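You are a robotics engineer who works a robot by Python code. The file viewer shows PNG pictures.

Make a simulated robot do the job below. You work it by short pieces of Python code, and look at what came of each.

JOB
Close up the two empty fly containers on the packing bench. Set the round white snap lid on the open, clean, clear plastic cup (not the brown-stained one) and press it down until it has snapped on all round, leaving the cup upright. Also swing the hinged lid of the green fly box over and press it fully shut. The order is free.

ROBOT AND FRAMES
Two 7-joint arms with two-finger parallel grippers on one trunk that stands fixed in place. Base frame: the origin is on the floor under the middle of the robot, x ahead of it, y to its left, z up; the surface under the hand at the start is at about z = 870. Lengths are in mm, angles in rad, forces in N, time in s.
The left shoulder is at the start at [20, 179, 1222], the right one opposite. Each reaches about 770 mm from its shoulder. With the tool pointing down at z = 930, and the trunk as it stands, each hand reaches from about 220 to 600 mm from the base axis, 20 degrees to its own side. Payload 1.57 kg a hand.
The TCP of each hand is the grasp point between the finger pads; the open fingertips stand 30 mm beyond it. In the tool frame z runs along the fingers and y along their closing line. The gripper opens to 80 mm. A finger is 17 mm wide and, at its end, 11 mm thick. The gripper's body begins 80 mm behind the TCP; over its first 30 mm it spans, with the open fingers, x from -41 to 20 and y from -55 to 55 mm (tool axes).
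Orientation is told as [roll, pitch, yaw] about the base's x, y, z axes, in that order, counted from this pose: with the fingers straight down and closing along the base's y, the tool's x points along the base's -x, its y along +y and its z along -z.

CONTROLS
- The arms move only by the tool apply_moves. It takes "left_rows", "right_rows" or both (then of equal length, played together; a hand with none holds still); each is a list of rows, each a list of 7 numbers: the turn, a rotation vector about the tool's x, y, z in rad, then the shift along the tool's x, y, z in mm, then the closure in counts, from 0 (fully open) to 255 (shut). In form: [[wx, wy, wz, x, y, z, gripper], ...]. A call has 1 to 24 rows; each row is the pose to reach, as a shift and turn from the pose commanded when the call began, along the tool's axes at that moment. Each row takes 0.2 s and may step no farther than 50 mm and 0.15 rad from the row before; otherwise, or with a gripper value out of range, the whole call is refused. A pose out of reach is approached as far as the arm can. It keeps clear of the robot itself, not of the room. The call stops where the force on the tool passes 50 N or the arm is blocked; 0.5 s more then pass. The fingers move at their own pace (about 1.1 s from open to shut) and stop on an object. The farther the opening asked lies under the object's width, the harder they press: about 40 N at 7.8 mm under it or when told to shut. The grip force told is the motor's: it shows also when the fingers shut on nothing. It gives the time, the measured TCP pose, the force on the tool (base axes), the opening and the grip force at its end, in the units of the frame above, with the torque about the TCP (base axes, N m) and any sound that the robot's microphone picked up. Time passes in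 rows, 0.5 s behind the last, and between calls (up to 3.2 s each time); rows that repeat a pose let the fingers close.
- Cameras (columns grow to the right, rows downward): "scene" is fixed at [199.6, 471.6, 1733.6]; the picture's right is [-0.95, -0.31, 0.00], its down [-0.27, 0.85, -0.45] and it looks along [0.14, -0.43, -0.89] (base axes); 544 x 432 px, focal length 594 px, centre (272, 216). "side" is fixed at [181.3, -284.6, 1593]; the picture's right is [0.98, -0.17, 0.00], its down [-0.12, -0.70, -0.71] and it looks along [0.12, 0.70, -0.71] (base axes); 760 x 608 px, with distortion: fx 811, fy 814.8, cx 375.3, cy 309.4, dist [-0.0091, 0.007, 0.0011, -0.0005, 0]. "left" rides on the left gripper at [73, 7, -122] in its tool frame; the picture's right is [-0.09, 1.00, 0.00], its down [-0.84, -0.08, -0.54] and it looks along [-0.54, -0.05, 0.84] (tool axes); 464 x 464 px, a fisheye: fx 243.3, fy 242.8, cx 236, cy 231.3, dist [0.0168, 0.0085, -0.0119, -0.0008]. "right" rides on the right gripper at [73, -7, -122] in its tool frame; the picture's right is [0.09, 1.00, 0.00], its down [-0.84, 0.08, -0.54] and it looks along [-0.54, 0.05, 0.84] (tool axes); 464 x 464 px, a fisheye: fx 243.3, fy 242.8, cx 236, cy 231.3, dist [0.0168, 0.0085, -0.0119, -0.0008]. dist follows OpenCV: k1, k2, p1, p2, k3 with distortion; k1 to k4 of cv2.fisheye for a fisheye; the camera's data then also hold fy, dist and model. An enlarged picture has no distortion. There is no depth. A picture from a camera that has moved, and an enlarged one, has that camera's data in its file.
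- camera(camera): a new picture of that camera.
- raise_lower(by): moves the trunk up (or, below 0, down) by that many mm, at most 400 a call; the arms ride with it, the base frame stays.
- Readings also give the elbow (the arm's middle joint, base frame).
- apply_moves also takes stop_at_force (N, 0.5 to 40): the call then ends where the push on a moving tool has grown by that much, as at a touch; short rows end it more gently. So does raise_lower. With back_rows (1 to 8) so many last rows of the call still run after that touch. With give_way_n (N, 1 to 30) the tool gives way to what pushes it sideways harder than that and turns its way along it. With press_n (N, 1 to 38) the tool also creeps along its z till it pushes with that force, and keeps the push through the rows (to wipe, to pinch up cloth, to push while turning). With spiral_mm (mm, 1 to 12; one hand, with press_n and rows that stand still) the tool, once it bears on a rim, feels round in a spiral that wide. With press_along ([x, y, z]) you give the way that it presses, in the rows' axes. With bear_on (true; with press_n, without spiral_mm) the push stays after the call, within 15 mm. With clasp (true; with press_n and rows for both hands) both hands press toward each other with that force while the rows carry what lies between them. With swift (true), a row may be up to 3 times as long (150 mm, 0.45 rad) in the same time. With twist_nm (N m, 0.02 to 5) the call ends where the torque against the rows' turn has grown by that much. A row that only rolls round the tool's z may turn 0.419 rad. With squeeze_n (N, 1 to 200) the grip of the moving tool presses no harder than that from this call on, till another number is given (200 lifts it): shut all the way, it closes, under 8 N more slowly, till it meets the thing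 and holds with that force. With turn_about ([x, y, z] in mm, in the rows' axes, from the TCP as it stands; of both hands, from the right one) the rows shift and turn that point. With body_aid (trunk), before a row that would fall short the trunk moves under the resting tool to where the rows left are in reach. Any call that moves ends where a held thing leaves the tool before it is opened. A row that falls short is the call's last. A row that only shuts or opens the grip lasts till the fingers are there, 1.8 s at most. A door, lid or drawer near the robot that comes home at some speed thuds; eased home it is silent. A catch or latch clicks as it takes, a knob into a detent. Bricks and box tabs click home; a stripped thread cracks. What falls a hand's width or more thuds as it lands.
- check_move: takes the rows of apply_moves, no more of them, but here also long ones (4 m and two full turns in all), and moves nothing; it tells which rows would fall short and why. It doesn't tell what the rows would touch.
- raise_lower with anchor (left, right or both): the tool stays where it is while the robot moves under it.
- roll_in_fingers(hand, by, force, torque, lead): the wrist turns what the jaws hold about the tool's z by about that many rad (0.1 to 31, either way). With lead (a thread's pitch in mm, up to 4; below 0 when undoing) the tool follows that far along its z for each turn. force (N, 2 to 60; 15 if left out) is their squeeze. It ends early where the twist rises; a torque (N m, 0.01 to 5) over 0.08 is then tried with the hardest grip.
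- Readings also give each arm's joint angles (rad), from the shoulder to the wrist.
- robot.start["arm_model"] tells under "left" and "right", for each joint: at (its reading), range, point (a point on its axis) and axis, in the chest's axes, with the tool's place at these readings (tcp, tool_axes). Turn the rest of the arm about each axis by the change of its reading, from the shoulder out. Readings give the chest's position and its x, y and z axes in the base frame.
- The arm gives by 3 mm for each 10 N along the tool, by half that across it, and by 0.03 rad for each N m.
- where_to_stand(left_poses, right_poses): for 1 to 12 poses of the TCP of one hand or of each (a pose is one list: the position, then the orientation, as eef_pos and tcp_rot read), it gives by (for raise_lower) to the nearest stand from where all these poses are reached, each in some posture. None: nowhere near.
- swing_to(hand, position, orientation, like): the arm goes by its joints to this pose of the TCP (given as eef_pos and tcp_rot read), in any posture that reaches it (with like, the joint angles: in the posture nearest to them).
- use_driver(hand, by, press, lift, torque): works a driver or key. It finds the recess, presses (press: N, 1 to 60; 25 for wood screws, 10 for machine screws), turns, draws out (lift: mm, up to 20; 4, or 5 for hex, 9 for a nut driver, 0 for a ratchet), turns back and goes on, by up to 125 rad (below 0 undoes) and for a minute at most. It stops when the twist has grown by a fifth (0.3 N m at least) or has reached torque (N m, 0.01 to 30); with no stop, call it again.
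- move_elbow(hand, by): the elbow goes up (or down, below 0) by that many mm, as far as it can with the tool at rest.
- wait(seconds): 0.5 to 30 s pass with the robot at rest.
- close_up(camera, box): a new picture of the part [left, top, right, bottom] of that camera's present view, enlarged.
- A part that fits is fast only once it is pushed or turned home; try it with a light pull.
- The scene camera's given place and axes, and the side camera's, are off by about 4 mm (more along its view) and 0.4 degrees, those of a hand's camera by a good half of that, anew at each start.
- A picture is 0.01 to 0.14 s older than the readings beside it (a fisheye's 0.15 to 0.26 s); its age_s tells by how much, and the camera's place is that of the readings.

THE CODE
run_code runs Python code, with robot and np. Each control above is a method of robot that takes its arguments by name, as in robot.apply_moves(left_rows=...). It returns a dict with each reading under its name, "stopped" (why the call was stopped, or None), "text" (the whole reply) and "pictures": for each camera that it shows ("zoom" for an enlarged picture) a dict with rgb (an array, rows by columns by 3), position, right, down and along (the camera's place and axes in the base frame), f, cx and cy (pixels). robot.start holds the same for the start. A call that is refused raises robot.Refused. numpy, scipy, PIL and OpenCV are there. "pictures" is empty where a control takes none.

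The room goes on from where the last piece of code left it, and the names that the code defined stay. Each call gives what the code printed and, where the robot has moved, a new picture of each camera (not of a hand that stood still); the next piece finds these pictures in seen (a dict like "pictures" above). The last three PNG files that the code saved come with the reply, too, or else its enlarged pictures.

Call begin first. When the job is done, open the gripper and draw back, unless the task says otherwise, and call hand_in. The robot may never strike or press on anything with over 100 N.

Request:
begin()

```text
The code runs in /workdir/runs/start0.
time: 0.0
left_eef_pos: [378.5, 410.4, 1178.2]
left_tcp_rot: [0.0, 0.001, -0.001]
left_force: [-0.6, -0.3, -0.5]
left_wrist_torque: [-0.01, -0.02, 0.02]
left_grip_width: 80.3
left_grip_force: 0.0
left_joint angles: [1.963, 1.22, -1.513, 1.442, 1.656, -2.011, 0.244]
left_elbow: [137.7, 443.1, 1273.4]
right_eef_pos: [397.5, 51.6, 1175.7]
right_tcp_rot: [-0.001, -0.002, 0.001]
right_force: [0.2, -0.3, 0.2]
right_wrist_torque: [-0.03, -0.03, 0.02]
right_grip_width: 80.1
right_grip_force: 0.1
right_joint angles: [1.738, 0.091, -1.218, 1.354, -1.478, 1.963, -1.831]
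right_elbow: [305.8, -181.0, 1276.6]
trunk travel left (down, up): [-275.0, 295.0]
chest position: [0.1, -0.6, 1222.1]
chest axes: [[1.0, 0.0, 0.0], [0.0, 1.0, 0.0], [0.0, 0.0, 1.0]]
at 0 s; pictures: scene, right, left, side
```

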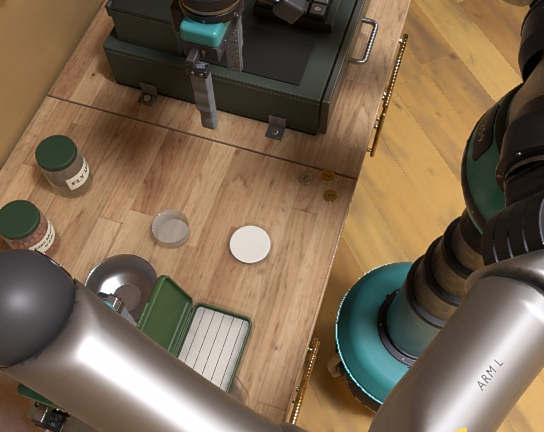

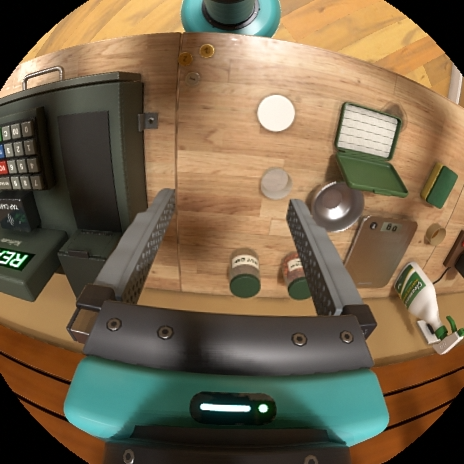

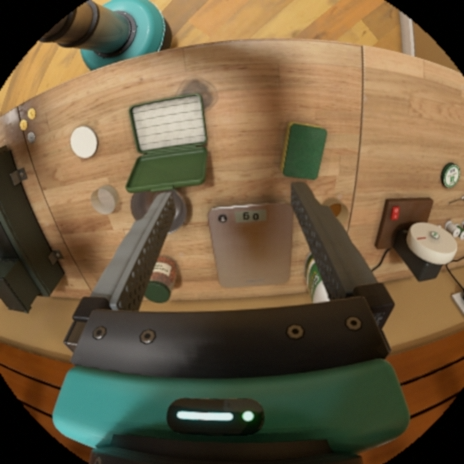

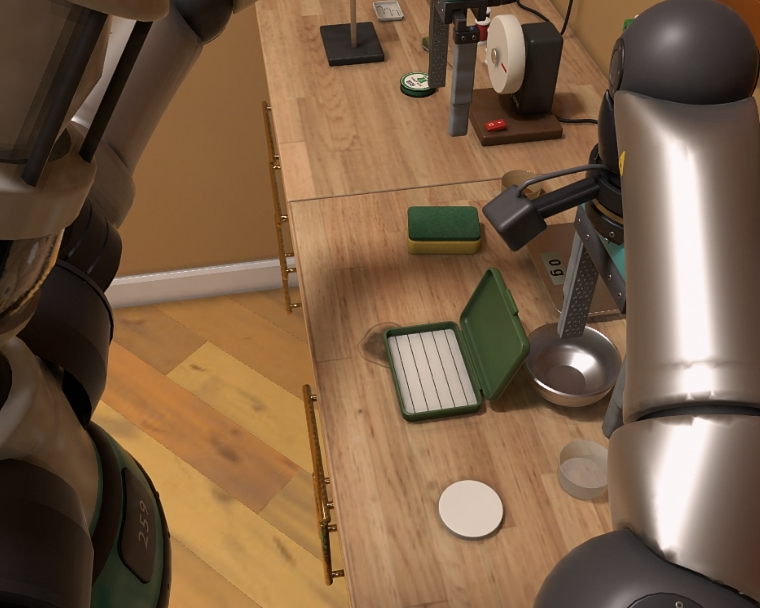

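```python
import numpy as np, cv2
from PIL import Image
S=robot.start
print(S.keys())
for k,v in S['pictures'].items():
    print(k,{a:b for a,b in v.items() if a!='rgb'})
z1=robot.close_up(camera='side',box=[340,230,640,560])
print({a:b for a,b in z1['pictures']['zoom'].items() if a!='rgb'}, z1['pictures']['zoom']['rgb'].shape)
z2=robot.close_up(camera='scene',box=[120,180,300,400])
z3=robot.close_up(camera='right',box=[240,80,420,260])
```

```text
dict_keys(['stopped', 'text', 'time', 'left_eef_pos', 'left_tcp_rot', 'left_force', 'left_wrist_torque', 'left_grip_width', 'left_grip_force', 'left_joint angles', 'left_elbow', 'right_eef_pos', 'right_tcp_rot', 'right_force', 'right_wrist_torque', 'right_grip_width', 'right_grip_force', 'right_joint angles', 'right_elbow', 'trunk travel left (down, up)', 'chest position', 'chest axes', 'pictures', 'arm_model'])
scene {'position': array([ 199.6,  471.6, 1733.6]), 'right': array([-0.9521, -0.3057,  0.    ]), 'down': array([-0.2736,  0.8519, -0.4465]), 'along': array([ 0.1365, -0.4251, -0.8948]), 'f': 593.5, 'cx': 272.0, 'cy': 216.0, 'age_s': 0.119}
right {'position': array([ 324.7,   45.9, 1296.3]), 'right': array([-9.230e-02,  9.957e-01, -3.000e-04]), 'down': array([0.8368, 0.0778, 0.542 ]), 'along': array([ 0.5397,  0.0498, -0.8404]), 'f': 243.3, 'cx': 236.0, 'cy': 231.3, 'fy': 242.8, 'dist': array([ 0.0168,  0.0085, -0.0119, -0.0008]), 'model': 'fisheye', 'age_s': 0.222}
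left {'position': array([ 305.9,  417.8, 1300.9]), 'right': array([9.230e-02, 9.957e-01, 4.000e-04]), 'down': array([ 0.837 , -0.0778,  0.5416]), 'along': array([ 0.5394, -0.0496, -0.8406]), 'f': 243.3, 'cx': 236.0, 'cy': 231.3, 'fy': 242.8, 'dist': array([ 0.0168,  0.0085, -0.0119, -0.0008]), 'model': 'fisheye', 'age_s': 0.17}
side {'position': array([ 181.3, -284.6, 1593. ]), 'right': array([ 0.9846, -0.1747,  0.    ]), 'down': array([-0.1237, -0.6974, -0.706 ]), 'along': array([ 0.1233,  0.6951, -0.7083]), 'f': 811.0, 'cx': 375.3, 'cy': 309.4, 'fy': 814.8, 'dist': array([-0.0091,  0.007 ,  0.0011, -0.0005,  0.    ]), 'model': 'radial', 'age_s': 0.101}
{'position': array([ 181.3, -284.6, 1593. ]), 'right': array([ 0.9846, -0.1747,  0.    ]), 'down': array([-0.1237, -0.6974, -0.706 ]), 'along': array([ 0.1233,  0.6951, -0.7083]), 'f': 1496.2, 'cx': 167.9, 'cy': 146.2, 'age_s': 0.101} (607, 760, 3)
at 0 s; pictures: 002_zoom.png, 003_zoom.png, 004_zoom.png
```

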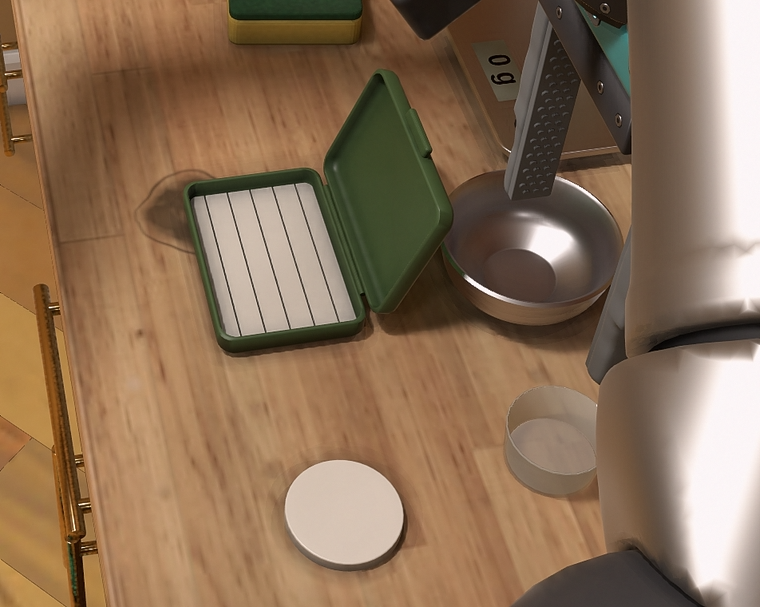

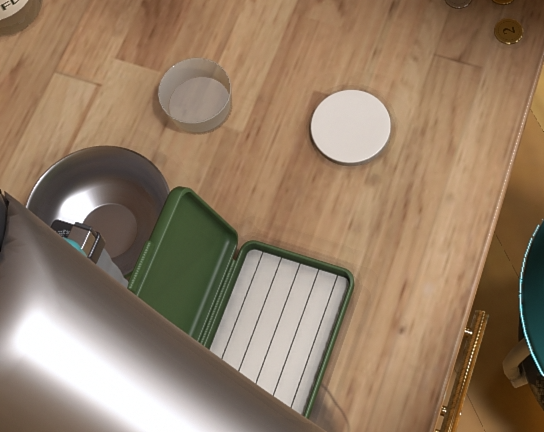

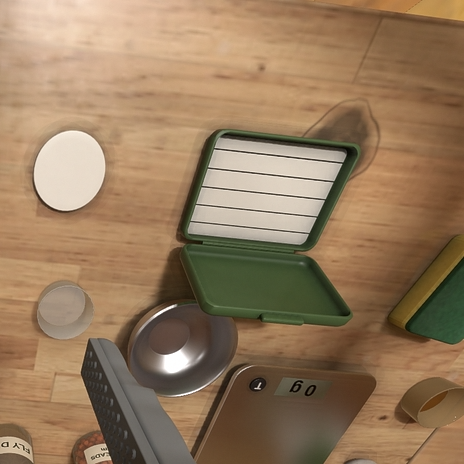

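```python
from scipy.spatial.transform import Rotation as Rot
def ray(c,u,v):
    fx=c['f']; fy=c.get('fy',fx)
    m=c.get('model')
    K=np.array([[fx,0,c['cx']],[0,fy,c['cy']],[0,0,1.]])
    p=np.array([[[u,v]]],float)
    if m=='fisheye':
        x,y=(u-c['cx'])/fx,(v-c['cy'])/fy
        td=np.hypot(x,y); k=c['dist']; t=td
        for _ in range(30):
            t=t-(t*(1+k[0]*t**2+k[1]*t**4+k[2]*t**6+k[3]*t**8)-td)/(1+3*k[0]*t**2+5*k[1]*t**4+7*k[2]*t**6+9*k[3]*t**8)
        d=np.array([np.sin(t)*x/td,np.sin(t)*y/td,np.cos(t)])
    elif m=='radial':
        q=cv2.undistortPoints(p,K,np.array(c['dist']))[0,0]; d=np.array([q[0],q[1],1])
    else:
        d=np.array([(u-c['cx'])/fx,(v-c['cy'])/fy,1])
    w=d[0]*np.array(c['right'])+d[1]*np.array(c['down'])+d[2]*np.array(c['along'])
    return np.array(c['position'],float), w/np.linalg.norm(w)
def proj(c,P):
    P=np.atleast_2d(np.array(P,float))-np.array(c['position'])
    X=P@np.array(c['right']);Y=P@np.array(c['down']);Z=P@np.array(c['along'])
    fx=c['f']; fy=c.get('fy',fx); m=c.get('model')
    if m=='fisheye':
        r=np.hypot(X,Y); t=np.arctan2(r,Z);k=c['dist']
        td=t*(1+k[0]*t**2+k[1]*t**4+k[2]*t**6+k[3]*t**8)
        x=td*X/r;y=td*Y/r
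    elif m=='radial':
        x=X/Z;y=Y/Z;k=c['dist'];r2=x*x+y*y
        g=1+k[0]*r2+k[1]*r2**2+k[4]*r2**3
        x,y=x*g+2*k[2]*x*y+k[3]*(r2+2*x*x), y*g+k[2]*(r2+2*y*y)+2*k[3]*x*y
    else: x=X/Z;y=Y/Z
    return np.stack([fx*x+c['cx'],fy*y+c['cy']],1)
def onz(c,u,v,z):
    o,d=ray(c,u,v); return o+d*(z-o[2])/d[2]
def tri(*obs):
    A=np.zeros((3,3));b=np.zeros(3);rs=[]
    for c,u,v in obs:
        o,d=ray(c,u,v);M=np.eye(3)-np.outer(d,d);A+=M;b+=M@o;rs.append((o,M))
    p=np.linalg.solve(A,b)
    return p.round(1),[round(float(np.linalg.norm(M@(p-o))),1) for o,M in rs]
Z1,Z2,Z3=[z['pictures']['zoom'] for z in (z1,z2,z3)]
np.set_printoptions(suppress=True,precision=3,linewidth=160)
print('lid',tri((Z1,344,513),(Z2,350,126),(Z3,70,170)))
print('cup rim',tri((Z1,555,425),(Z2,195,91),(Z3,64,312)))
print('cup bot',tri((Z1,551,456),(Z2,198,101),(Z3,65,305)))
print('box near-right corner',tri((Z1,224,343),(Z2,352,274),(Z3,216,131)))
print('box hinge-right corner',tri((Z1,364,323),(Z2,246,242),(Z3,185,238)))
print('box near-left corner',tri((Z1,187,184),(Z3,358,147)))
print('box hinge-left corner',tri((Z1,318,170),(Z3,311,249)))
print('lid top right',tri((Z1,450,212),(Z2,178,189),(Z3,205,309)))
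print('lid top left',tri((Z1,382,72),(Z3,350,318)))
print('tab',tri((Z1,422,132),(Z3,281,321)))
print('bowl bottom',tri((Z1,521,273),(Z2,110,227),(Z3,168,337)))
print(robot.start['arm_model'])
```

```text
lid (array([350.5, 120.8, 877.3]), [3.1, 2.6, 4.6])
cup rim (array([472.8, 137.8, 901.3]), [5.0, 3.7, 7.5])
cup bot (array([474.6, 137.8, 876.4]), [1.7, 1.7, 2.8])
box near-right corner (array([309.3, 238. , 882.5]), [5.5, 2.5, 6.8])
box hinge-right corner (array([394.6, 239.2, 883.2]), [4.1, 3.0, 5.7])
box near-left corner (array([309.2, 341.3, 911.4]), [7.0, 7.0])
box hinge-left corner (array([384.7, 320.6, 936.2]), [3.7, 3.7])
lid top right (array([434.8, 239.7, 968.4]), [7.1, 3.7, 8.1])
lid top left (array([ 401.9,  279.3, 1051. ]), [4.3, 4.3])
tab (array([ 410. ,  237.1, 1047.8]), [2.1, 2.1])
bowl bottom (array([498.3, 258.5, 882.2]), [5.8, 3.4, 6.9])
{'left': {'at': [1.96297, 1.22033, -1.51285, 1.44217, 1.65632, -2.0101, 0.24487], 'range': [[-1.15192, 2.96706], [-0.40143, 2.56563], [-2.56563, 2.56563], [0.03491, 2.51327], [-2.86234, 2.86234], [-2.00713, 2.00713], [-3.00197, 3.00197]], 'point': [[20.0, 113.2, 0.0], [20.0, 179.2, 0.0], [47.7, 261.3, 11.5], [136.3, 443.0, 49.9], [217.7, 451.7, 88.6], [378.2, 411.6, 166.4], [378.2, 411.6, 111.4]], 'axis': [[0.0, -1.0, 0.0], [-0.3822, 0.0, 0.9241], [-0.3173, -0.9392, -0.1312], [0.4318, -0.0199, -0.9018], [-0.878, 0.2195, -0.4253], [-0.2425, -0.9701, 0.0001], [0.0, 0.0001, 1.0]], 'slides': [False, False, False, False, False, False, False], 'tcp': [378.2, 411.6, -43.6], 'tool_axes': [[-1.0, 0.0, 0.0], [0.0, 1.0, -0.0001], [0.0, -0.0001, -1.0]]}, 'right': {'at': [1.73852, 0.09111, -1.21841, 1.35368, -1.4776, 1.9628, -1.8305], 'range': [[-1.15192, 2.96706], [-0.40143, 2.56563], [-2.56563, 2.56563], [0.03491, 2.51327], [-2.86234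, 2.86234], [-2.00713, 2.00713], [-3.00197, 3.00197]], 'point': [[20.0, -113.2, 0.0], [20.0, -179.2, 0.0], [105.8, -187.2, 14.5], [306.7, -179.2, 58.5], [354.1, -110.6, 93.8], [397.4, 52.6, 163.6], [397.5, 52.6, 108.6]], 'axis': [[0.0, -1.0, 0.0], [0.167, 0.0, -0.986], [0.9819, -0.0909, 0.1663], [-0.1877, -0.3436, 0.9201], [0.2373, 0.8932, 0.382], [-0.9665, 0.2568, -0.0001], [0.0, 0.0, -1.0]], 'slides': [False, False, False, False, False, False, False], 'tcp': [397.5, 52.6, -46.4], 'tool_axes': [[-1.0, 0.0, 0.0], [0.0, 1.0, 0.0], [0.0, 0.0, -1.0]]}}
at 0 s; pictures: none, as the robot has not moved
```

```python
R0=np.array([[-1,0,0],[0,1,0],[0,0,-1.]])
def Rof(rpy): return Rot.from_euler('xyz',rpy).as_matrix()@R0
def rpyof(R): return Rot.from_matrix(R@R0.T).as_euler('xyz')
state={'last':robot.start}
grip={'left':0,'right':0}
def upd(r):
    state['last']=r; return r
def pose(h,r=None):
    r=r or state['last']
    return np.array(r[h+'_eef_pos'],float),Rof(r[h+'_tcp_rot'])
cmd={h:pose(h) for h in('left','right')}
def brief(r,h):
    print(h,'pos',r[h+'_eef_pos'],'rot',r[h+'_tcp_rot'],'F',r[h+'_force'],'T',r[h+'_wrist_torque'],'w',r[h+'_grip_width'],'gf',r[h+'_grip_force'],'stopped',r['stopped'])
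    for l in r['text'].split('\n'):
        if not any(l.startswith(s) for s in('left_','right_','time','trunk travel','chest')): print('   >',l)
def rows_for(h,wps,base=None,step=40,astep=0.12):
    # wps: list of (pos,R,grip)
    p0,Rr=base or cmd[h]
    rows=[];pp,RR=p0,Rr
    for p,R,g in wps:
        p=np.array(p,float)
        dv=Rot.from_matrix(RR.T@R).as_rotvec()
        n=max(1,int(np.ceil(max(np.linalg.norm(p-pp)/step,np.linalg.norm(dv)/astep))))
        for i in range(1,n+1):
            pi=pp+(p-pp)*i/n; Ri=RR@Rot.from_rotvec(dv*i/n).as_matrix()
            rows.append(list(map(float,Rot.from_matrix(Rr.T@Ri).as_rotvec()))+list(map(float,Rr.T@(pi-p0)))+[g])
        pp,RR=p,R
    return rows
def go(h,p,rpy=None,g=None,step=35,astep=0.12,hold=0,quiet=False,**kw):
    R=cmd[h][1] if rpy is None else (Rof(rpy) if np.ndim(rpy)==1 else rpy)
    if g is not None: grip[h]=g
    rows=rows_for(h,[(p,R,grip[h])],step=step,astep=astep)
    rows+= [rows[-1]]*hold
    assert len(rows)<=24,len(rows)
    r=upd(robot.apply_moves(**{h+'_rows':rows},**kw))
    pm,Rm=pose(h)
    if r['stopped'] or kw.get('press_n') or kw.get('give_way_n') or np.linalg.norm(pm-np.array(p))>6:
        cmd[h]=(pm,Rm)
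    else: cmd[h]=(np.array(p,float),R)
    if not quiet: brief(r,h)
    return r
def chk(h,p,rpy):
    rows=rows_for(h,[(p,Rof(rpy),grip[h])],step=4000,astep=3)
    print(robot.check_move(**{h+'_rows':rows})['text'])
def cam(name):
    return robot.camera(camera=name)['pictures'][name]
def zoom_at(name,P,half,c=None):
    c=c or cam(name)
    u,v=proj(c,P)[0]
    H,W=c['rgb'].shape[:2]
    box=[int(max(0,u-half)),int(max(0,v-half)),int(min(W,u+half)),int(min(H,v+half))]
    return robot.close_up(camera=name,box=box)['pictures']['zoom']
def save(name,img): Image.fromarray(np.asarray(img).astype(np.uint8)).save(name)
chk('right',[385,121,1010],[0,0,0])
r=go('right',[385,121,1010],[0,0,0])
c=cam('right')
A_lid=zoom_at('right',[350,121,877],45,c); A_cup=zoom_at('right',[474,138,890],45,c)
print({a:b for a,b in A_lid.items() if a!='rgb'})
```

```text
every row is in reach
right pos [385.0, 123.0, 1010.3] rot [-0.002, -0.002, 0.001] F [0.0, 1.1, 0.4] T [0.01, 0.01, 0.04] w 80.1 gf 0.0 stopped None
   > right joints allow a turn about the tool's z of: [4.712, -1.222]
{'position': array([ 313.4,  115.6, 1132.2]), 'right': array([-0.091,  0.996, -0.002]), 'down': array([0.837, 0.078, 0.541]), 'along': array([ 0.539,  0.047, -0.841]), 'f': 1002.0, 'cx': 222.1, 'cy': 717.6, 'age_s': 0.207}
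at 2 s; pictures: scene, right, side, 008_zoom.png, 009_zoom.png
```

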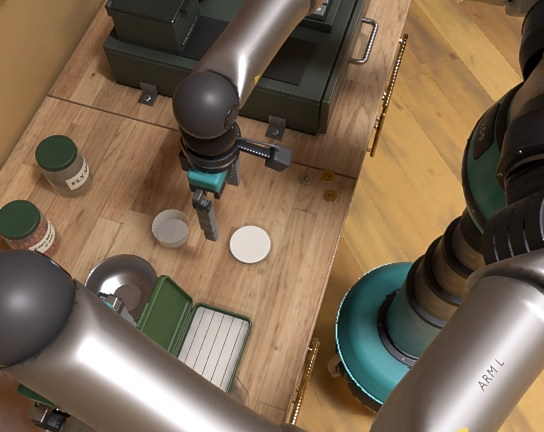

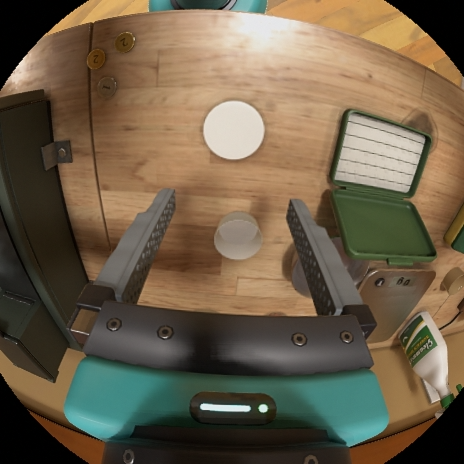

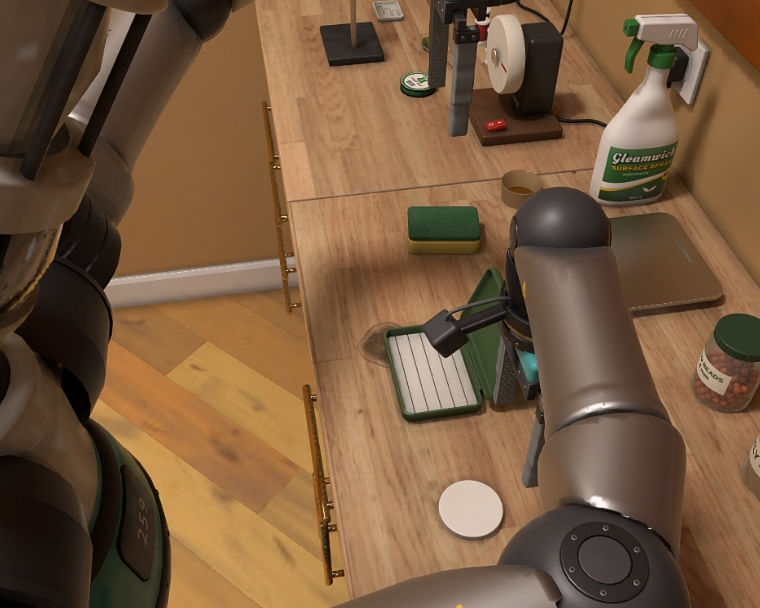

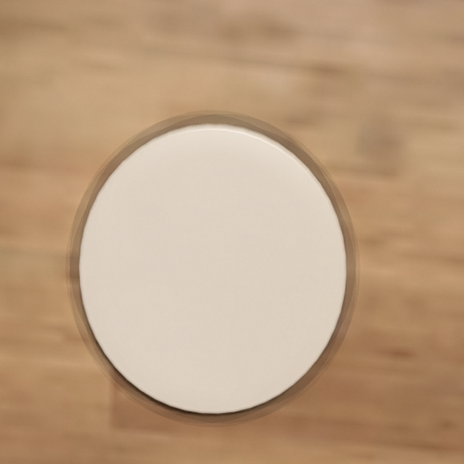

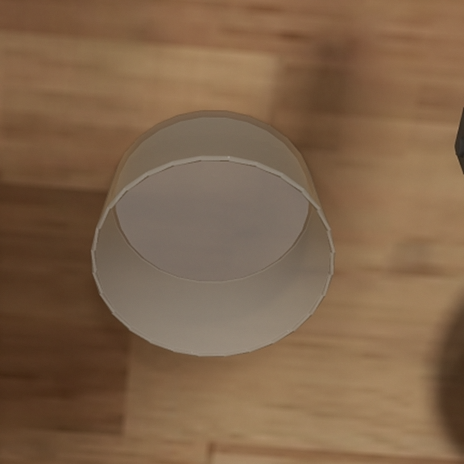

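```python
r=go('right',[490,130,990],[0,0,0])
c=cam('right')
B_cup=zoom_at('right',[474,138,890],45,c)
r=go('right',[420,125,990],[0,0,1.2])
c=cam('right')
C_cup=zoom_at('right',[474,138,890],45,c);C_lid=zoom_at('right',[350,121,877],45,c)
```

```text
right pos [488.1, 130.7, 991.0] rot [-0.001, 0.0, 0.003] F [0.1, -0.5, 0.0] T [0.01, 0.02, 0.02] w 80.1 gf 0.2 stopped None
   > right joints allow a turn about the tool's z of: [5.236, -0.524]
right pos [426.6, 125.3, 989.7] rot [-0.003, -0.003, 1.077] F [0.3, 0.4, 0.2] T [-0.02, 0.01, 0.01] w 80.1 gf 0.1 stopped None
   > right hand out of reach, approached as far as the arm can: row 10 (row 10: joint 7 at its end (1 is at the shoulder); short by 7.0 mm and 0.122 rad)
   > right joints allow a turn about the tool's z of: [5.934, 0.0]
at 5 s; pictures: scene, right, side, 013_zoom.png, 016_zoom.png, 017_zoom.png
```

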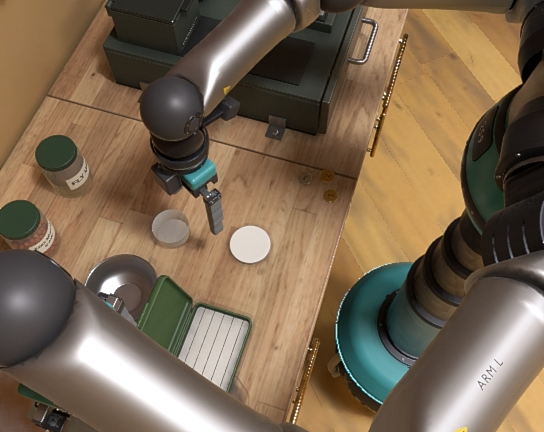

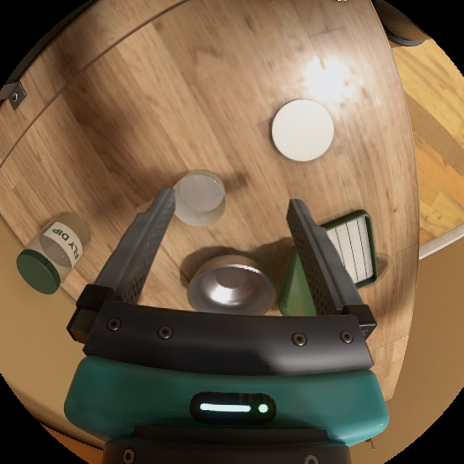

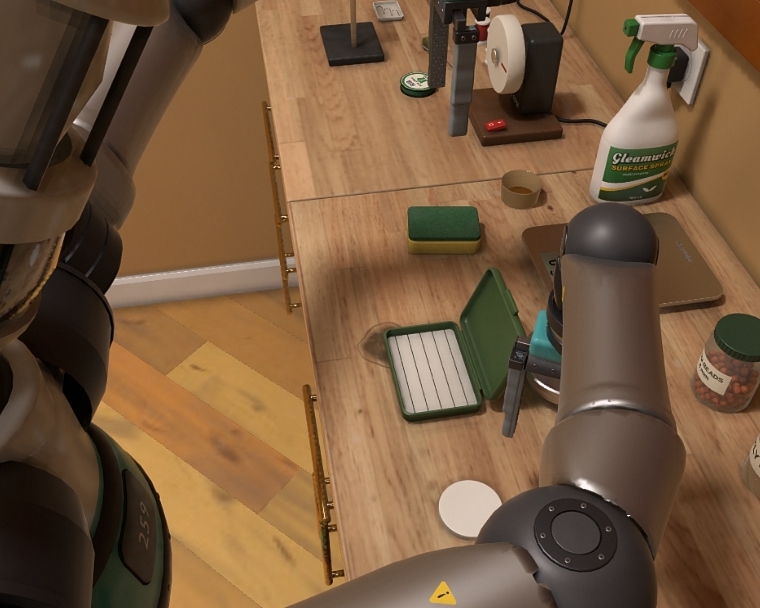

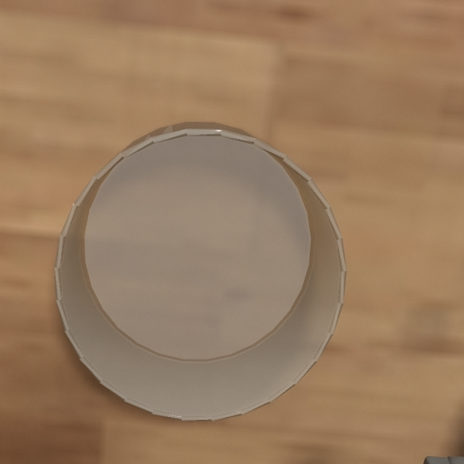

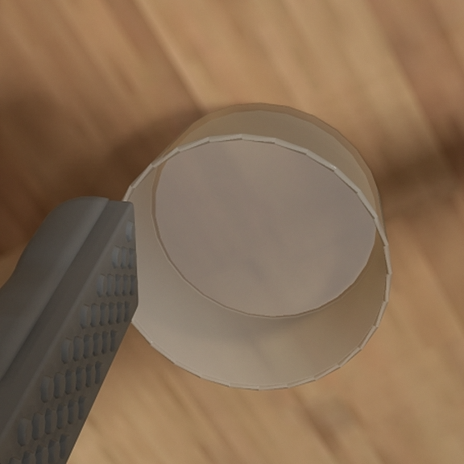

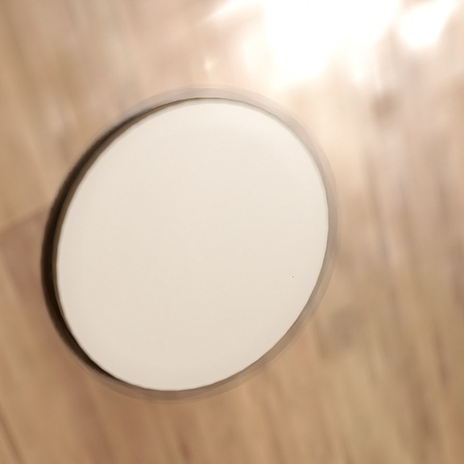

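```python
from scipy.optimize import least_squares
def fitcirc(obs,x0,fixz=None):
    def res(x):
        z=x[2] if fixz is None else fixz
        out=[]
        for c,pts in obs:
            for u,v in pts:
                p=onz(c,u,v,z); out.append(np.hypot(p[0]-x[0],p[1]-x[1])-x[3])
        return np.array(out)
    s=least_squares(res,x0); return s.x.round(2),float(np.sqrt(np.mean(s.fun**2)).round(2))
cupA=[(213,157),(92,262),(334,262),(213,356),(110,206),(318,206),(130,329),(300,326),(160,166),(270,167)]
cupB=[(200,129),(55,272),(346,270),(200,420),(95,178),(310,178),(100,382),(297,384)]
cupC=[(240,134),(391,272),(260,389),(150,166),(340,171),(360,349),(170,361),(380,222)]
def lidpts(c,seed,thr=None):
    im=c['rgb'].astype(float); b=cv2.GaussianBlur(im[:,:,2],(0,0),1)
    from scipy.ndimage import map_coordinates
    pts=[]
    for a in np.linspace(0,2*np.pi,36,endpoint=False):
        t=np.arange(60,200,0.25)
        u=seed[0]+t*np.cos(a);v=seed[1]+t*np.sin(a)
        pr=map_coordinates(b,[v,u],order=1,mode='nearest')
        i=np.argmin(np.gradient(pr)); pts.append((u[i],v[i]))
    return pts
lidA=lidpts(A_lid,(213,268)); lidC=lidpts(C_lid,(193,243))
print('cup',fitcirc([(A_cup,cupA),(B_cup,cupB),(C_cup,cupC)],[474,138,900,30]))
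for c,p in [(A_cup,cupA),(B_cup,cupB),(C_cup,cupC)]: print([fitcirc([(c,p)],[474,138,900,30],z) for z in (900,905)])
print('lid',fitcirc([(A_lid,lidA),(C_lid,lidC)],[350,121,877,32]))
for c,p in [(A_lid,lidA),(C_lid,lidC)]: print([fitcirc([(c,p)],[350,121,877,32],z) for z in (875,880)])
botB=[(85,240),(311,238),(197,360),(118,323),(278,322)]
botC=[(153,205),(270,317),(190,281),(350,286),(376,230)]
botA=[(115,205),(309,205),(213,282),(150,264),(275,264)]
print('cup floor',fitcirc([(A_cup,botA),(B_cup,botB),(C_cup,botC)],[474,138,872,30]))
```

```text
cup (array([471.79, 133.47, 907.45,  27.48]), 2.14)
[(array([475.66, 132.89, 900.  ,  28.17]), 0.14), (array([ 472.16,  132.51, 1927.43,   27.56]), 0.14)]
[(array([477.6 , 132.75, 900.98,  27.97]), 0.12), (array([476.13, 132.5 , 900.  ,  27.3 ]), 0.11)]
[(array([471.92, 139.11, 892.03,  27.98]), 0.12), (array([470.14, 137.19, 899.5 ,  27.32]), 0.12)]
lid (array([353.48, 116.14, 881.96,  30.62]), 0.34)
[(array([354.81, 116.4 , 877.  ,  31.7 ]), 0.05), (array([354.01, 116.39, 877.46,  31.08]), 0.05)]
[(array([  351.9 ,   117.6 , -3885.61,    31.32]), 0.16), (array([352.87, 116.35, 873.28,  30.65]), 0.16)]
cup floor (array([469.51, 132.66, 884.72,  24.37]), 1.91)
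at 5 s; pictures: none, as the robot has not moved
```

```python
def rest(t=0.7):
    return upd(robot.wait(seconds=t))
r=rest(); brief(r,'right')
c=cam('right')
C2_cup=zoom_at('right',[474,138,890],45,c);C2_lid=zoom_at('right',[350,121,877],45,c)
for k in (C_cup,C2_cup,C_lid,C2_lid): print({a:b for a,b in k.items() if a!='rgb'})
lidC2=lidpts(C2_lid,(193,243))
print([fitcirc([(C2_lid,lidC2)],[350,121,877,32],z) for z in (875,880)])
```

```text
right pos [426.9, 125.4, 989.8] rot [0.001, -0.001, 1.076] F [0.1, 0.0, -0.3] T [0.0, 0.01, -0.02] w 80.1 gf 0.0 stopped None
{'position': array([ 397.4,   58.5, 1110.2]), 'right': array([-0.92 ,  0.391, -0.003]), 'down': array([0.326, 0.772, 0.545]), 'along': array([ 0.215,  0.501, -0.839]), 'f': 1166.1, 'cx': 433.8, 'cy': 410.4, 'age_s': 0.217}
{'position': array([ 397.6,   58.7, 1110.4]), 'right': array([-0.919,  0.394, -0.001]), 'down': array([0.33 , 0.771, 0.544]), 'along': array([ 0.215,  0.5  , -0.839]), 'f': 1166.1, 'cx': 433.8, 'cy': 410.4, 'age_s': 0.218}
{'position': array([ 397.4,   58.5, 1110.2]), 'right': array([-0.92 ,  0.391, -0.003]), 'down': array([0.326, 0.772, 0.545]), 'along': array([ 0.215,  0.501, -0.839]), 'f': 923.4, 'cx': -89.5, 'cy': 670.5, 'age_s': 0.217}
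{'position': array([ 397.6,   58.7, 1110.4]), 'right': array([-0.919,  0.394, -0.001]), 'down': array([0.33 , 0.771, 0.544]), 'along': array([ 0.215,  0.5  , -0.839]), 'f': 925.3, 'cx': -85.3, 'cy': 671.0, 'age_s': 0.218}
[(array([354.71, 122.76, 877.  ,  31.43]), 0.19), (array([355.62, 121.4 , 865.85,  30.76]), 0.19)]
at 6 s; pictures: scene, side, 021_zoom.png, 022_zoom.png
```

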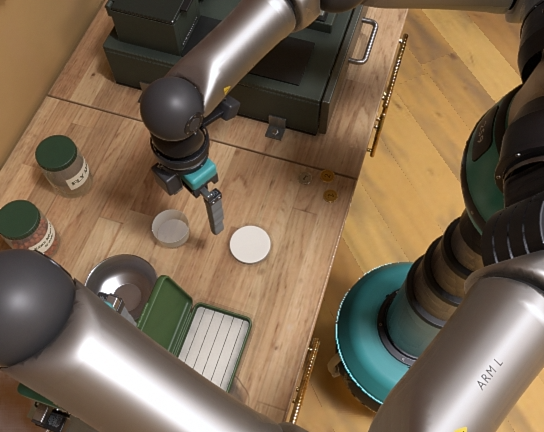

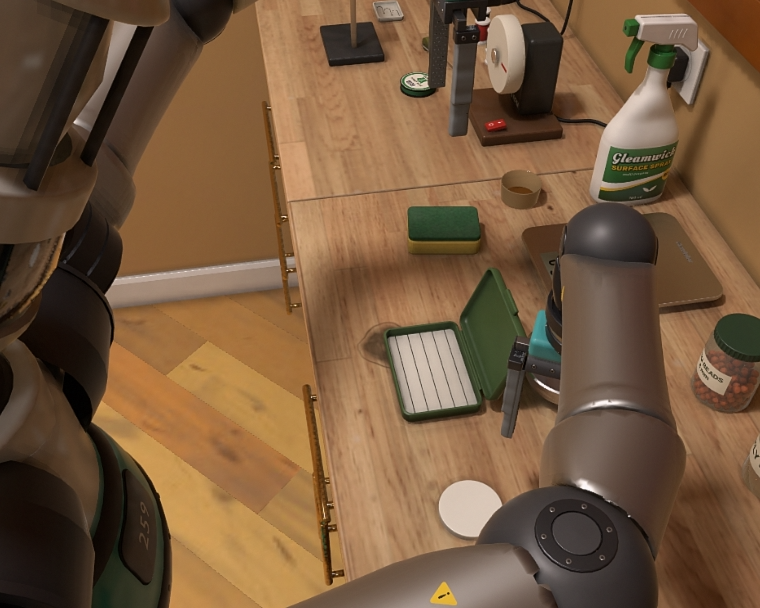

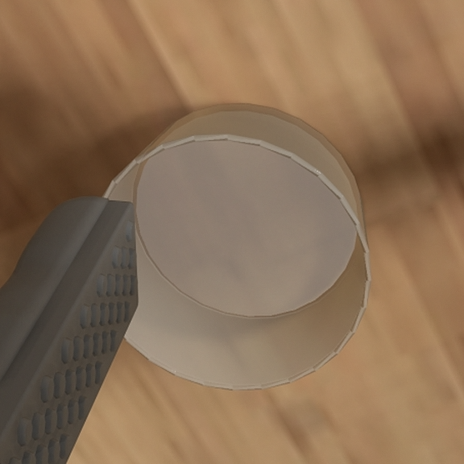

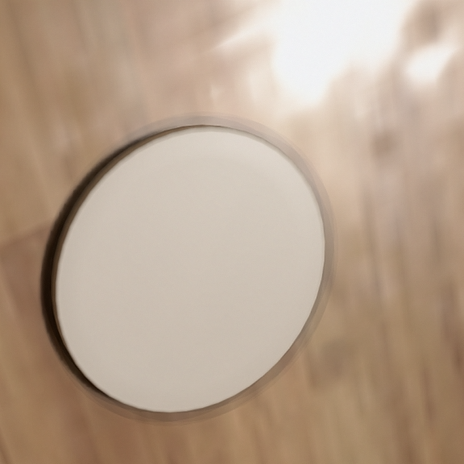

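```python
cupC2=[(221,134),(371,272),(240,389),(131,166),(320,171),(340,349),(150,361),(360,222)]
r=go('right',[488,130,990],[0,0,0]); rest()
c=cam('right')
B2_cup=zoom_at('right',[474,136,890],45,c)
r=go('right',[385,121,980],[0,0,0]); rest()
c=cam('right')
A2_cup=zoom_at('right',[474,136,890],45,c);A2_lid=zoom_at('right',[354,119,877],50,c)
```

```text
right pos [487.3, 131.0, 989.5] rot [0.001, 0.002, 0.002] F [0.3, -0.4, 0.3] T [0.0, -0.02, 0.01] w 80.1 gf 0.1 stopped None
   > right joints allow a turn about the tool's z of: [5.236, -0.524]
right pos [385.8, 122.3, 979.8] rot [0.004, -0.001, 0.003] F [1.3, -0.8, 0.5] T [0.02, 0.03, 0.0] w 80.1 gf 0.1 stopped None
   > right joints allow a turn about the tool's z of: [4.712, -1.222]
at 11 s; pictures: scene, right, side, 027_zoom.png, 031_zoom.png, 032_zoom.png
```

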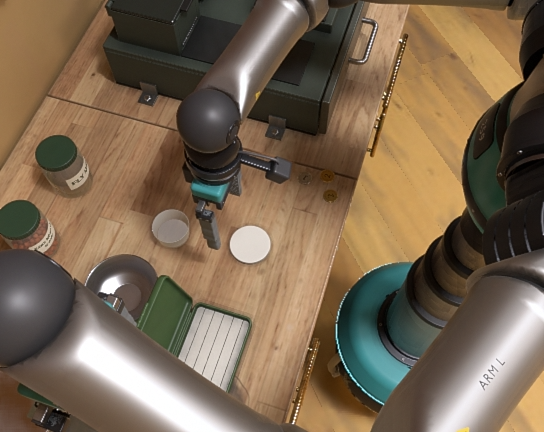

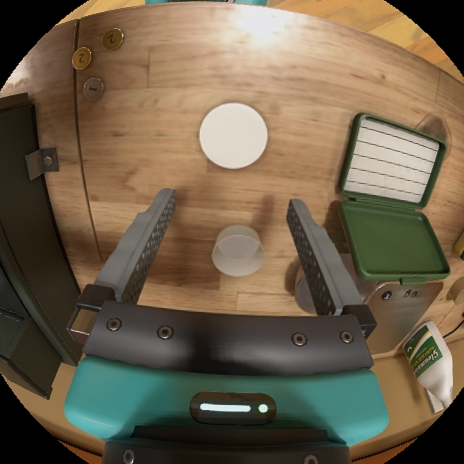

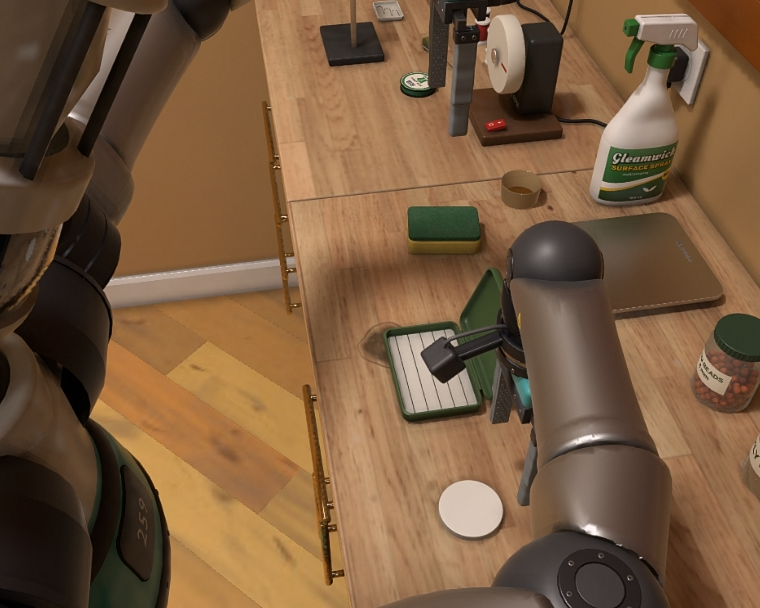

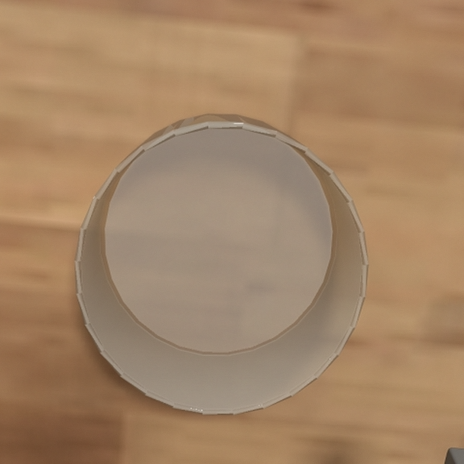

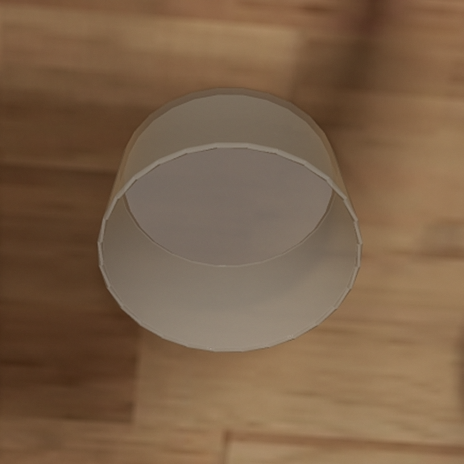

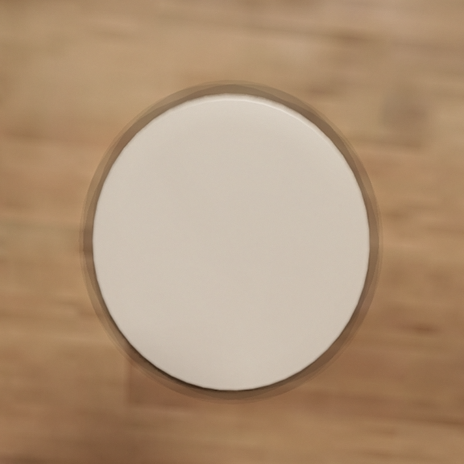

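```python
cupB2=[(222,121),(76,265),(368,263),(222,414),(117,169),(331,169),(121,376),(319,377)]
cupA2=[(230,143),(99,250),(361,250),(230,351),(130,180),(331,181),(136,321),(324,321)]
def fitcirc(obs,x0,fixz=None):
    def res(x):
        z=x[2] if fixz is None else fixz
        out=[]
        for c,pts in obs:
            for u,v in pts:
                p=onz(c,u,v,z); out.append(np.hypot(p[0]-x[0],p[1]-x[1])-x[3])
        if fixz is not None: out.append(x[2]-fixz)
        return np.array(out)
    s=least_squares(res,x0); return s.x.round(2),float(np.sqrt(np.mean(s.fun**2)).round(2))
O=[(A2_cup,cupA2),(B2_cup,cupB2),(C2_cup,cupC2)]
print('cup',fitcirc(O,[474,138,900,30]))
for o in O: print([fitcirc([o],[474,138,900,30],z) for z in (900,905)])
lidA2=lidpts(A2_lid,(231,243))
O=[(A2_lid,lidA2),(C2_lid,lidC2)]
print('lid',fitcirc(O,[350,121,877,32]))
for o in O: print([fitcirc([o],[350,121,877,32],z) for z in (875,880)])
s1=zoom_at('side',[352,121,875],40)
s2=zoom_at('scene',[474,135,890],35)
```

```text
cup (array([476.2 , 135.75, 897.89,  28.26]), 1.57)
[(array([472.77, 134.59, 900.  ,  27.9 ]), 0.14), (array([468.81, 134.14, 905.  ,  27.21]), 0.14)]
[(array([476.71, 134.01, 900.  ,  27.9 ]), 0.09), (array([475.24, 133.74, 905.  ,  27.24]), 0.09)]
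[(array([475.69, 137.53, 900.  ,  27.97]), 0.21), (array([473.84, 135.66, 905.  ,  27.31]), 0.2)]
lid (array([353.95, 119.95, 878.83,  30.88]), 1.56)
[(array([353.32, 118.29, 875.  ,  31.55]), 0.07), (array([352.43, 118.24, 880.  ,  30.86]), 0.07)]
[(array([354.71, 122.76, 875.  ,  31.43]), 0.19), (array([355.62, 121.4 , 880.  ,  30.76]), 0.19)]
at 11 s; pictures: 035_zoom.png, 037_zoom.png
```

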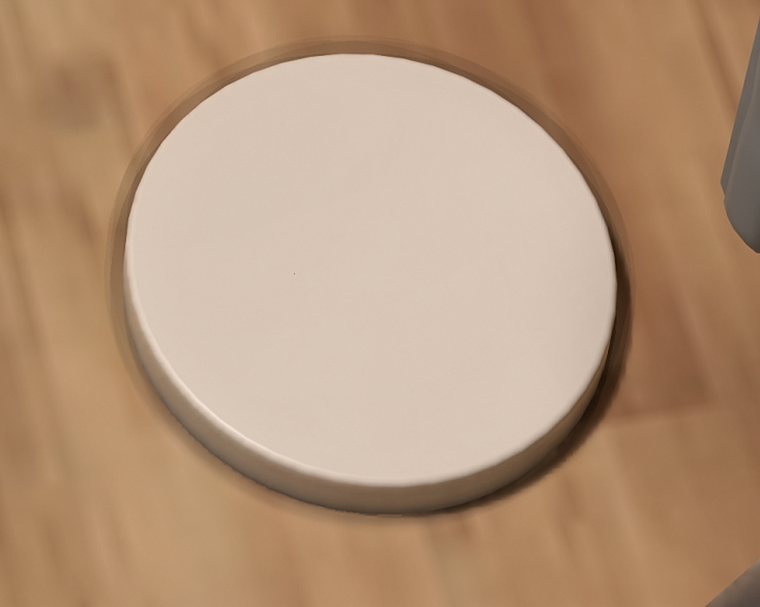

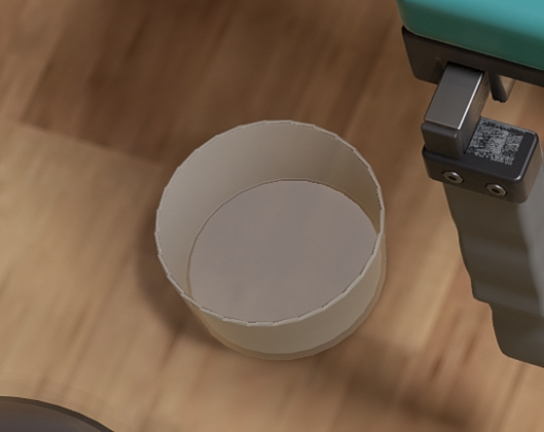

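```python
r=go('right',[476,135,975],[0,0,0],quiet=True)
r=go('right',[476,135,928],[0,0,0],step=12,stop_at_force=3); r=rest(); brief(r,'right')
D_pose=pose('right'); D_cmd=cmd['right']
c=cam('right'); D_full=c
D_cup=zoom_at('right',[476,135,895],60,c)
```

```text
right pos [474.7, 136.2, 928.5] rot [0.0, 0.005, 0.002] F [1.0, -0.7, -0.2] T [-0.01, -0.01, -0.06] w 80.1 gf 0.0 stopped None
   > right joints allow a turn about the tool's z of: [5.236, -0.524]
right pos [474.7, 136.4, 928.7] rot [0.0, 0.005, 0.002] F [0.5, -0.2, -0.2] T [0.02, 0.0, -0.03] w 80.1 gf 0.0 stopped None
at 15 s; pictures: scene, right, side, 042_zoom.png
```

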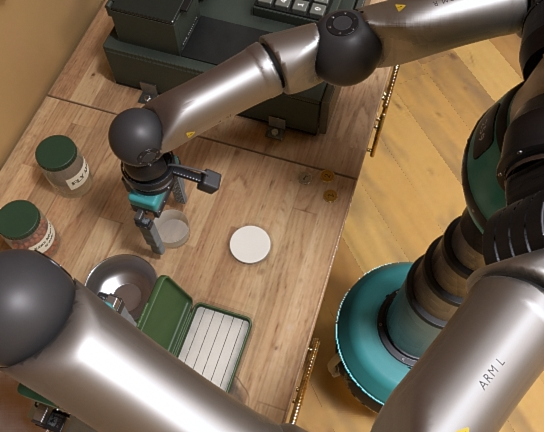

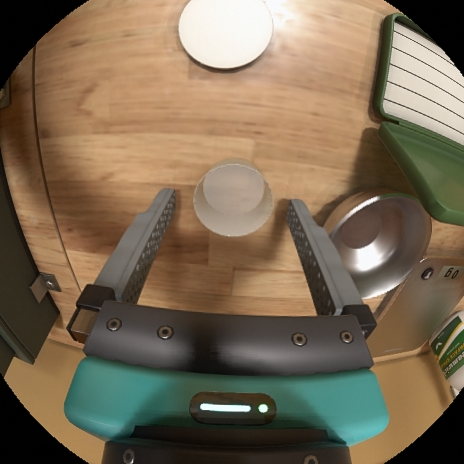

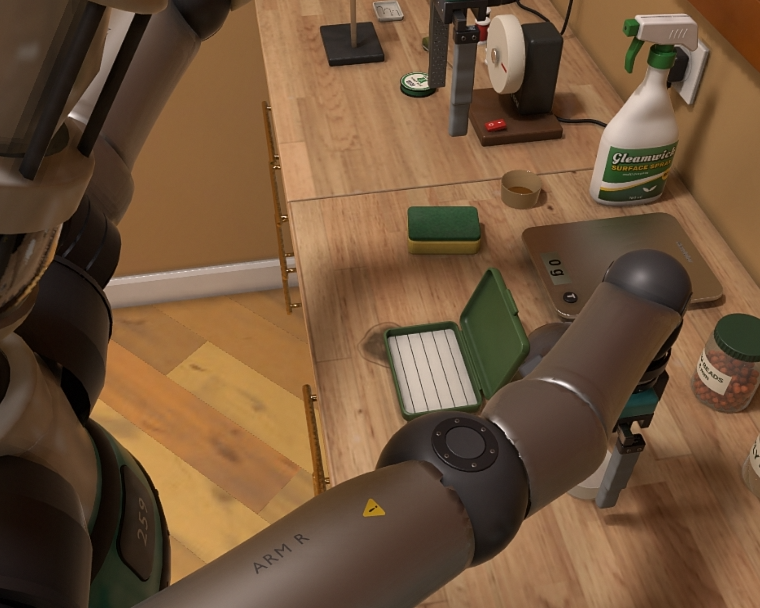

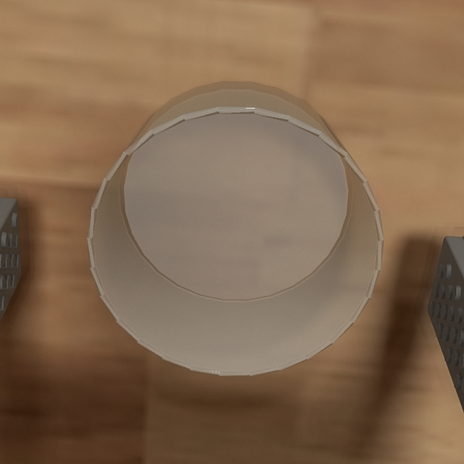

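```python
cupD=[(236,107),(87,240),(384,240),(236,376),(128,150),(344,149),(125,333),(348,332)]
for z in (895,900,905): print(fitcirc([(D_cup,cupD)],[474,138,900,30],z))
print(fitcirc([(B2_cup,cupB2),(D_cup,cupD)],[474,138,900,30]))
print(fitcirc([(A2_cup,cupA2),(B2_cup,cupB2),(D_cup,cupD)],[474,138,900,30]))
r=go('right',[476,135,965],[0,0,0],quiet=True)
r=go('right',[355,118,965],[0,0,0],quiet=True)
r=go('right',[355,118,915],[0,0,0],step=15,stop_at_force=3); r=rest(); brief(r,'right')
E_pose=pose('right')
c=cam('right'); E_full=c
E_lid=zoom_at('right',[355,119,877],62,c)
lidE=lidpts(E_lid,(232,232))
for z in (875,877,880): print(fitcirc([(E_lid,lidE)],[350,121,877,32],z))
```

```text
(array([478.34, 135.26, 895.  ,  28.89]), 0.15)
(array([475.92, 135.08, 900.  ,  27.96]), 0.15)
(array([473.5 , 134.9 , 905.  ,  27.03]), 0.14)
(array([477.84, 134.74, 896.05,  28.56]), 0.4)
(array([479.21, 135.05, 892.18,  29.11]), 0.45)
right pos [355.1, 118.6, 917.1] rot [-0.001, 0.006, 0.003] F [0.1, 0.4, 0.0] T [0.04, 0.03, 0.03] w 80.1 gf 0.1 stopped None
   > right joints allow a turn about the tool's z of: [4.887, -1.222]
right pos [355.0, 118.5, 917.1] rot [-0.001, 0.006, 0.003] F [0.0, 0.0, -0.2] T [-0.02, 0.0, -0.02] w 80.1 gf 0.0 stopped None
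(array([352.6 , 117.79, 875.  ,  31.21]), 0.06)
(array([351.74, 117.72, 877.  ,  30.82]), 0.06)
(array([350.44, 117.61, 880.  ,  30.24]), 0.06)
at 21 s; pictures: scene, right, side, 049_zoom.png
```

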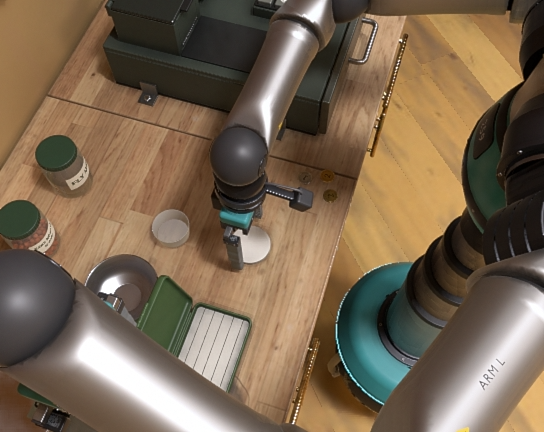

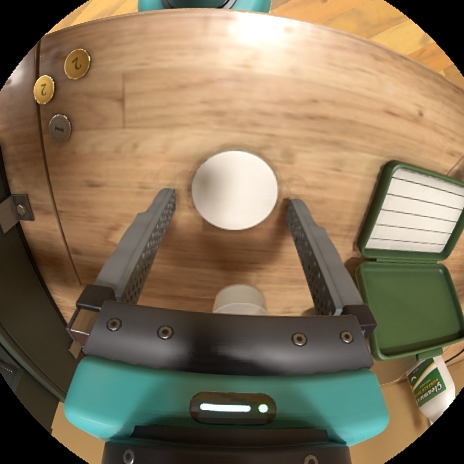

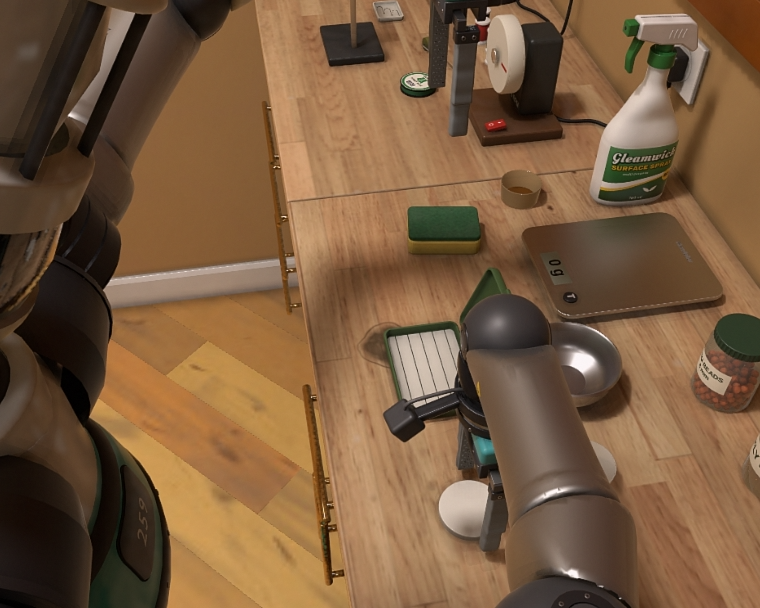

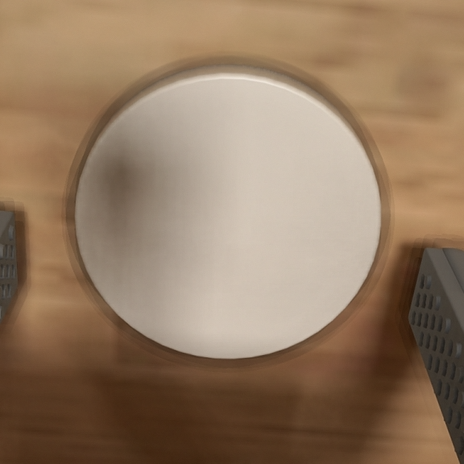

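```python
r=go('right',[354,118,888],[0,0,0],step=2,stop_at_force=3); r=rest(); brief(r,'right')
c=cam('right')
F_pose=pose('right')
F_lid=zoom_at('right',[354,118,872],64,c)
lidF=lidpts(F_lid,(232,225))
for z in (870,875,877,880): print(fitcirc([(F_lid,lidF)],[350,121,877,32],z))
```

```text
right pos [354.6, 118.1, 900.5] rot [-0.001, 0.006, 0.003] F [-0.8, -0.7, 0.6] T [-0.04, 0.02, -0.04] w 80.1 gf 0.0 stopped stopped in row 11 (right hand): the force on the tool changed by as much as was asked; the commanded pose now lies on the row's line, as far along as the tool got
   > right joints allow a turn about the tool's z of: [5.061, -1.222]
   > stopped in row 11 (right hand): the force on the tool changed by as much as was asked; the commanded pose now lies on the row's line, as far along as the tool got
right pos [354.6, 118.1, 900.5] rot [-0.001, 0.006, 0.003] F [0.8, -0.4, 0.3] T [-0.02, 0.0, -0.02] w 80.1 gf 0.1 stopped None
(array([354.98, 117.32, 870.  ,  32.38]), 0.1)
(array([352.55, 117.14, 875.  ,  31.31]), 0.1)
(array([351.58, 117.07, 877.  ,  30.88]), 0.09)
(array([350.12, 116.96, 880.  ,  30.24]), 0.09)
at 24 s; pictures: scene, right, side, 054_zoom.png
```

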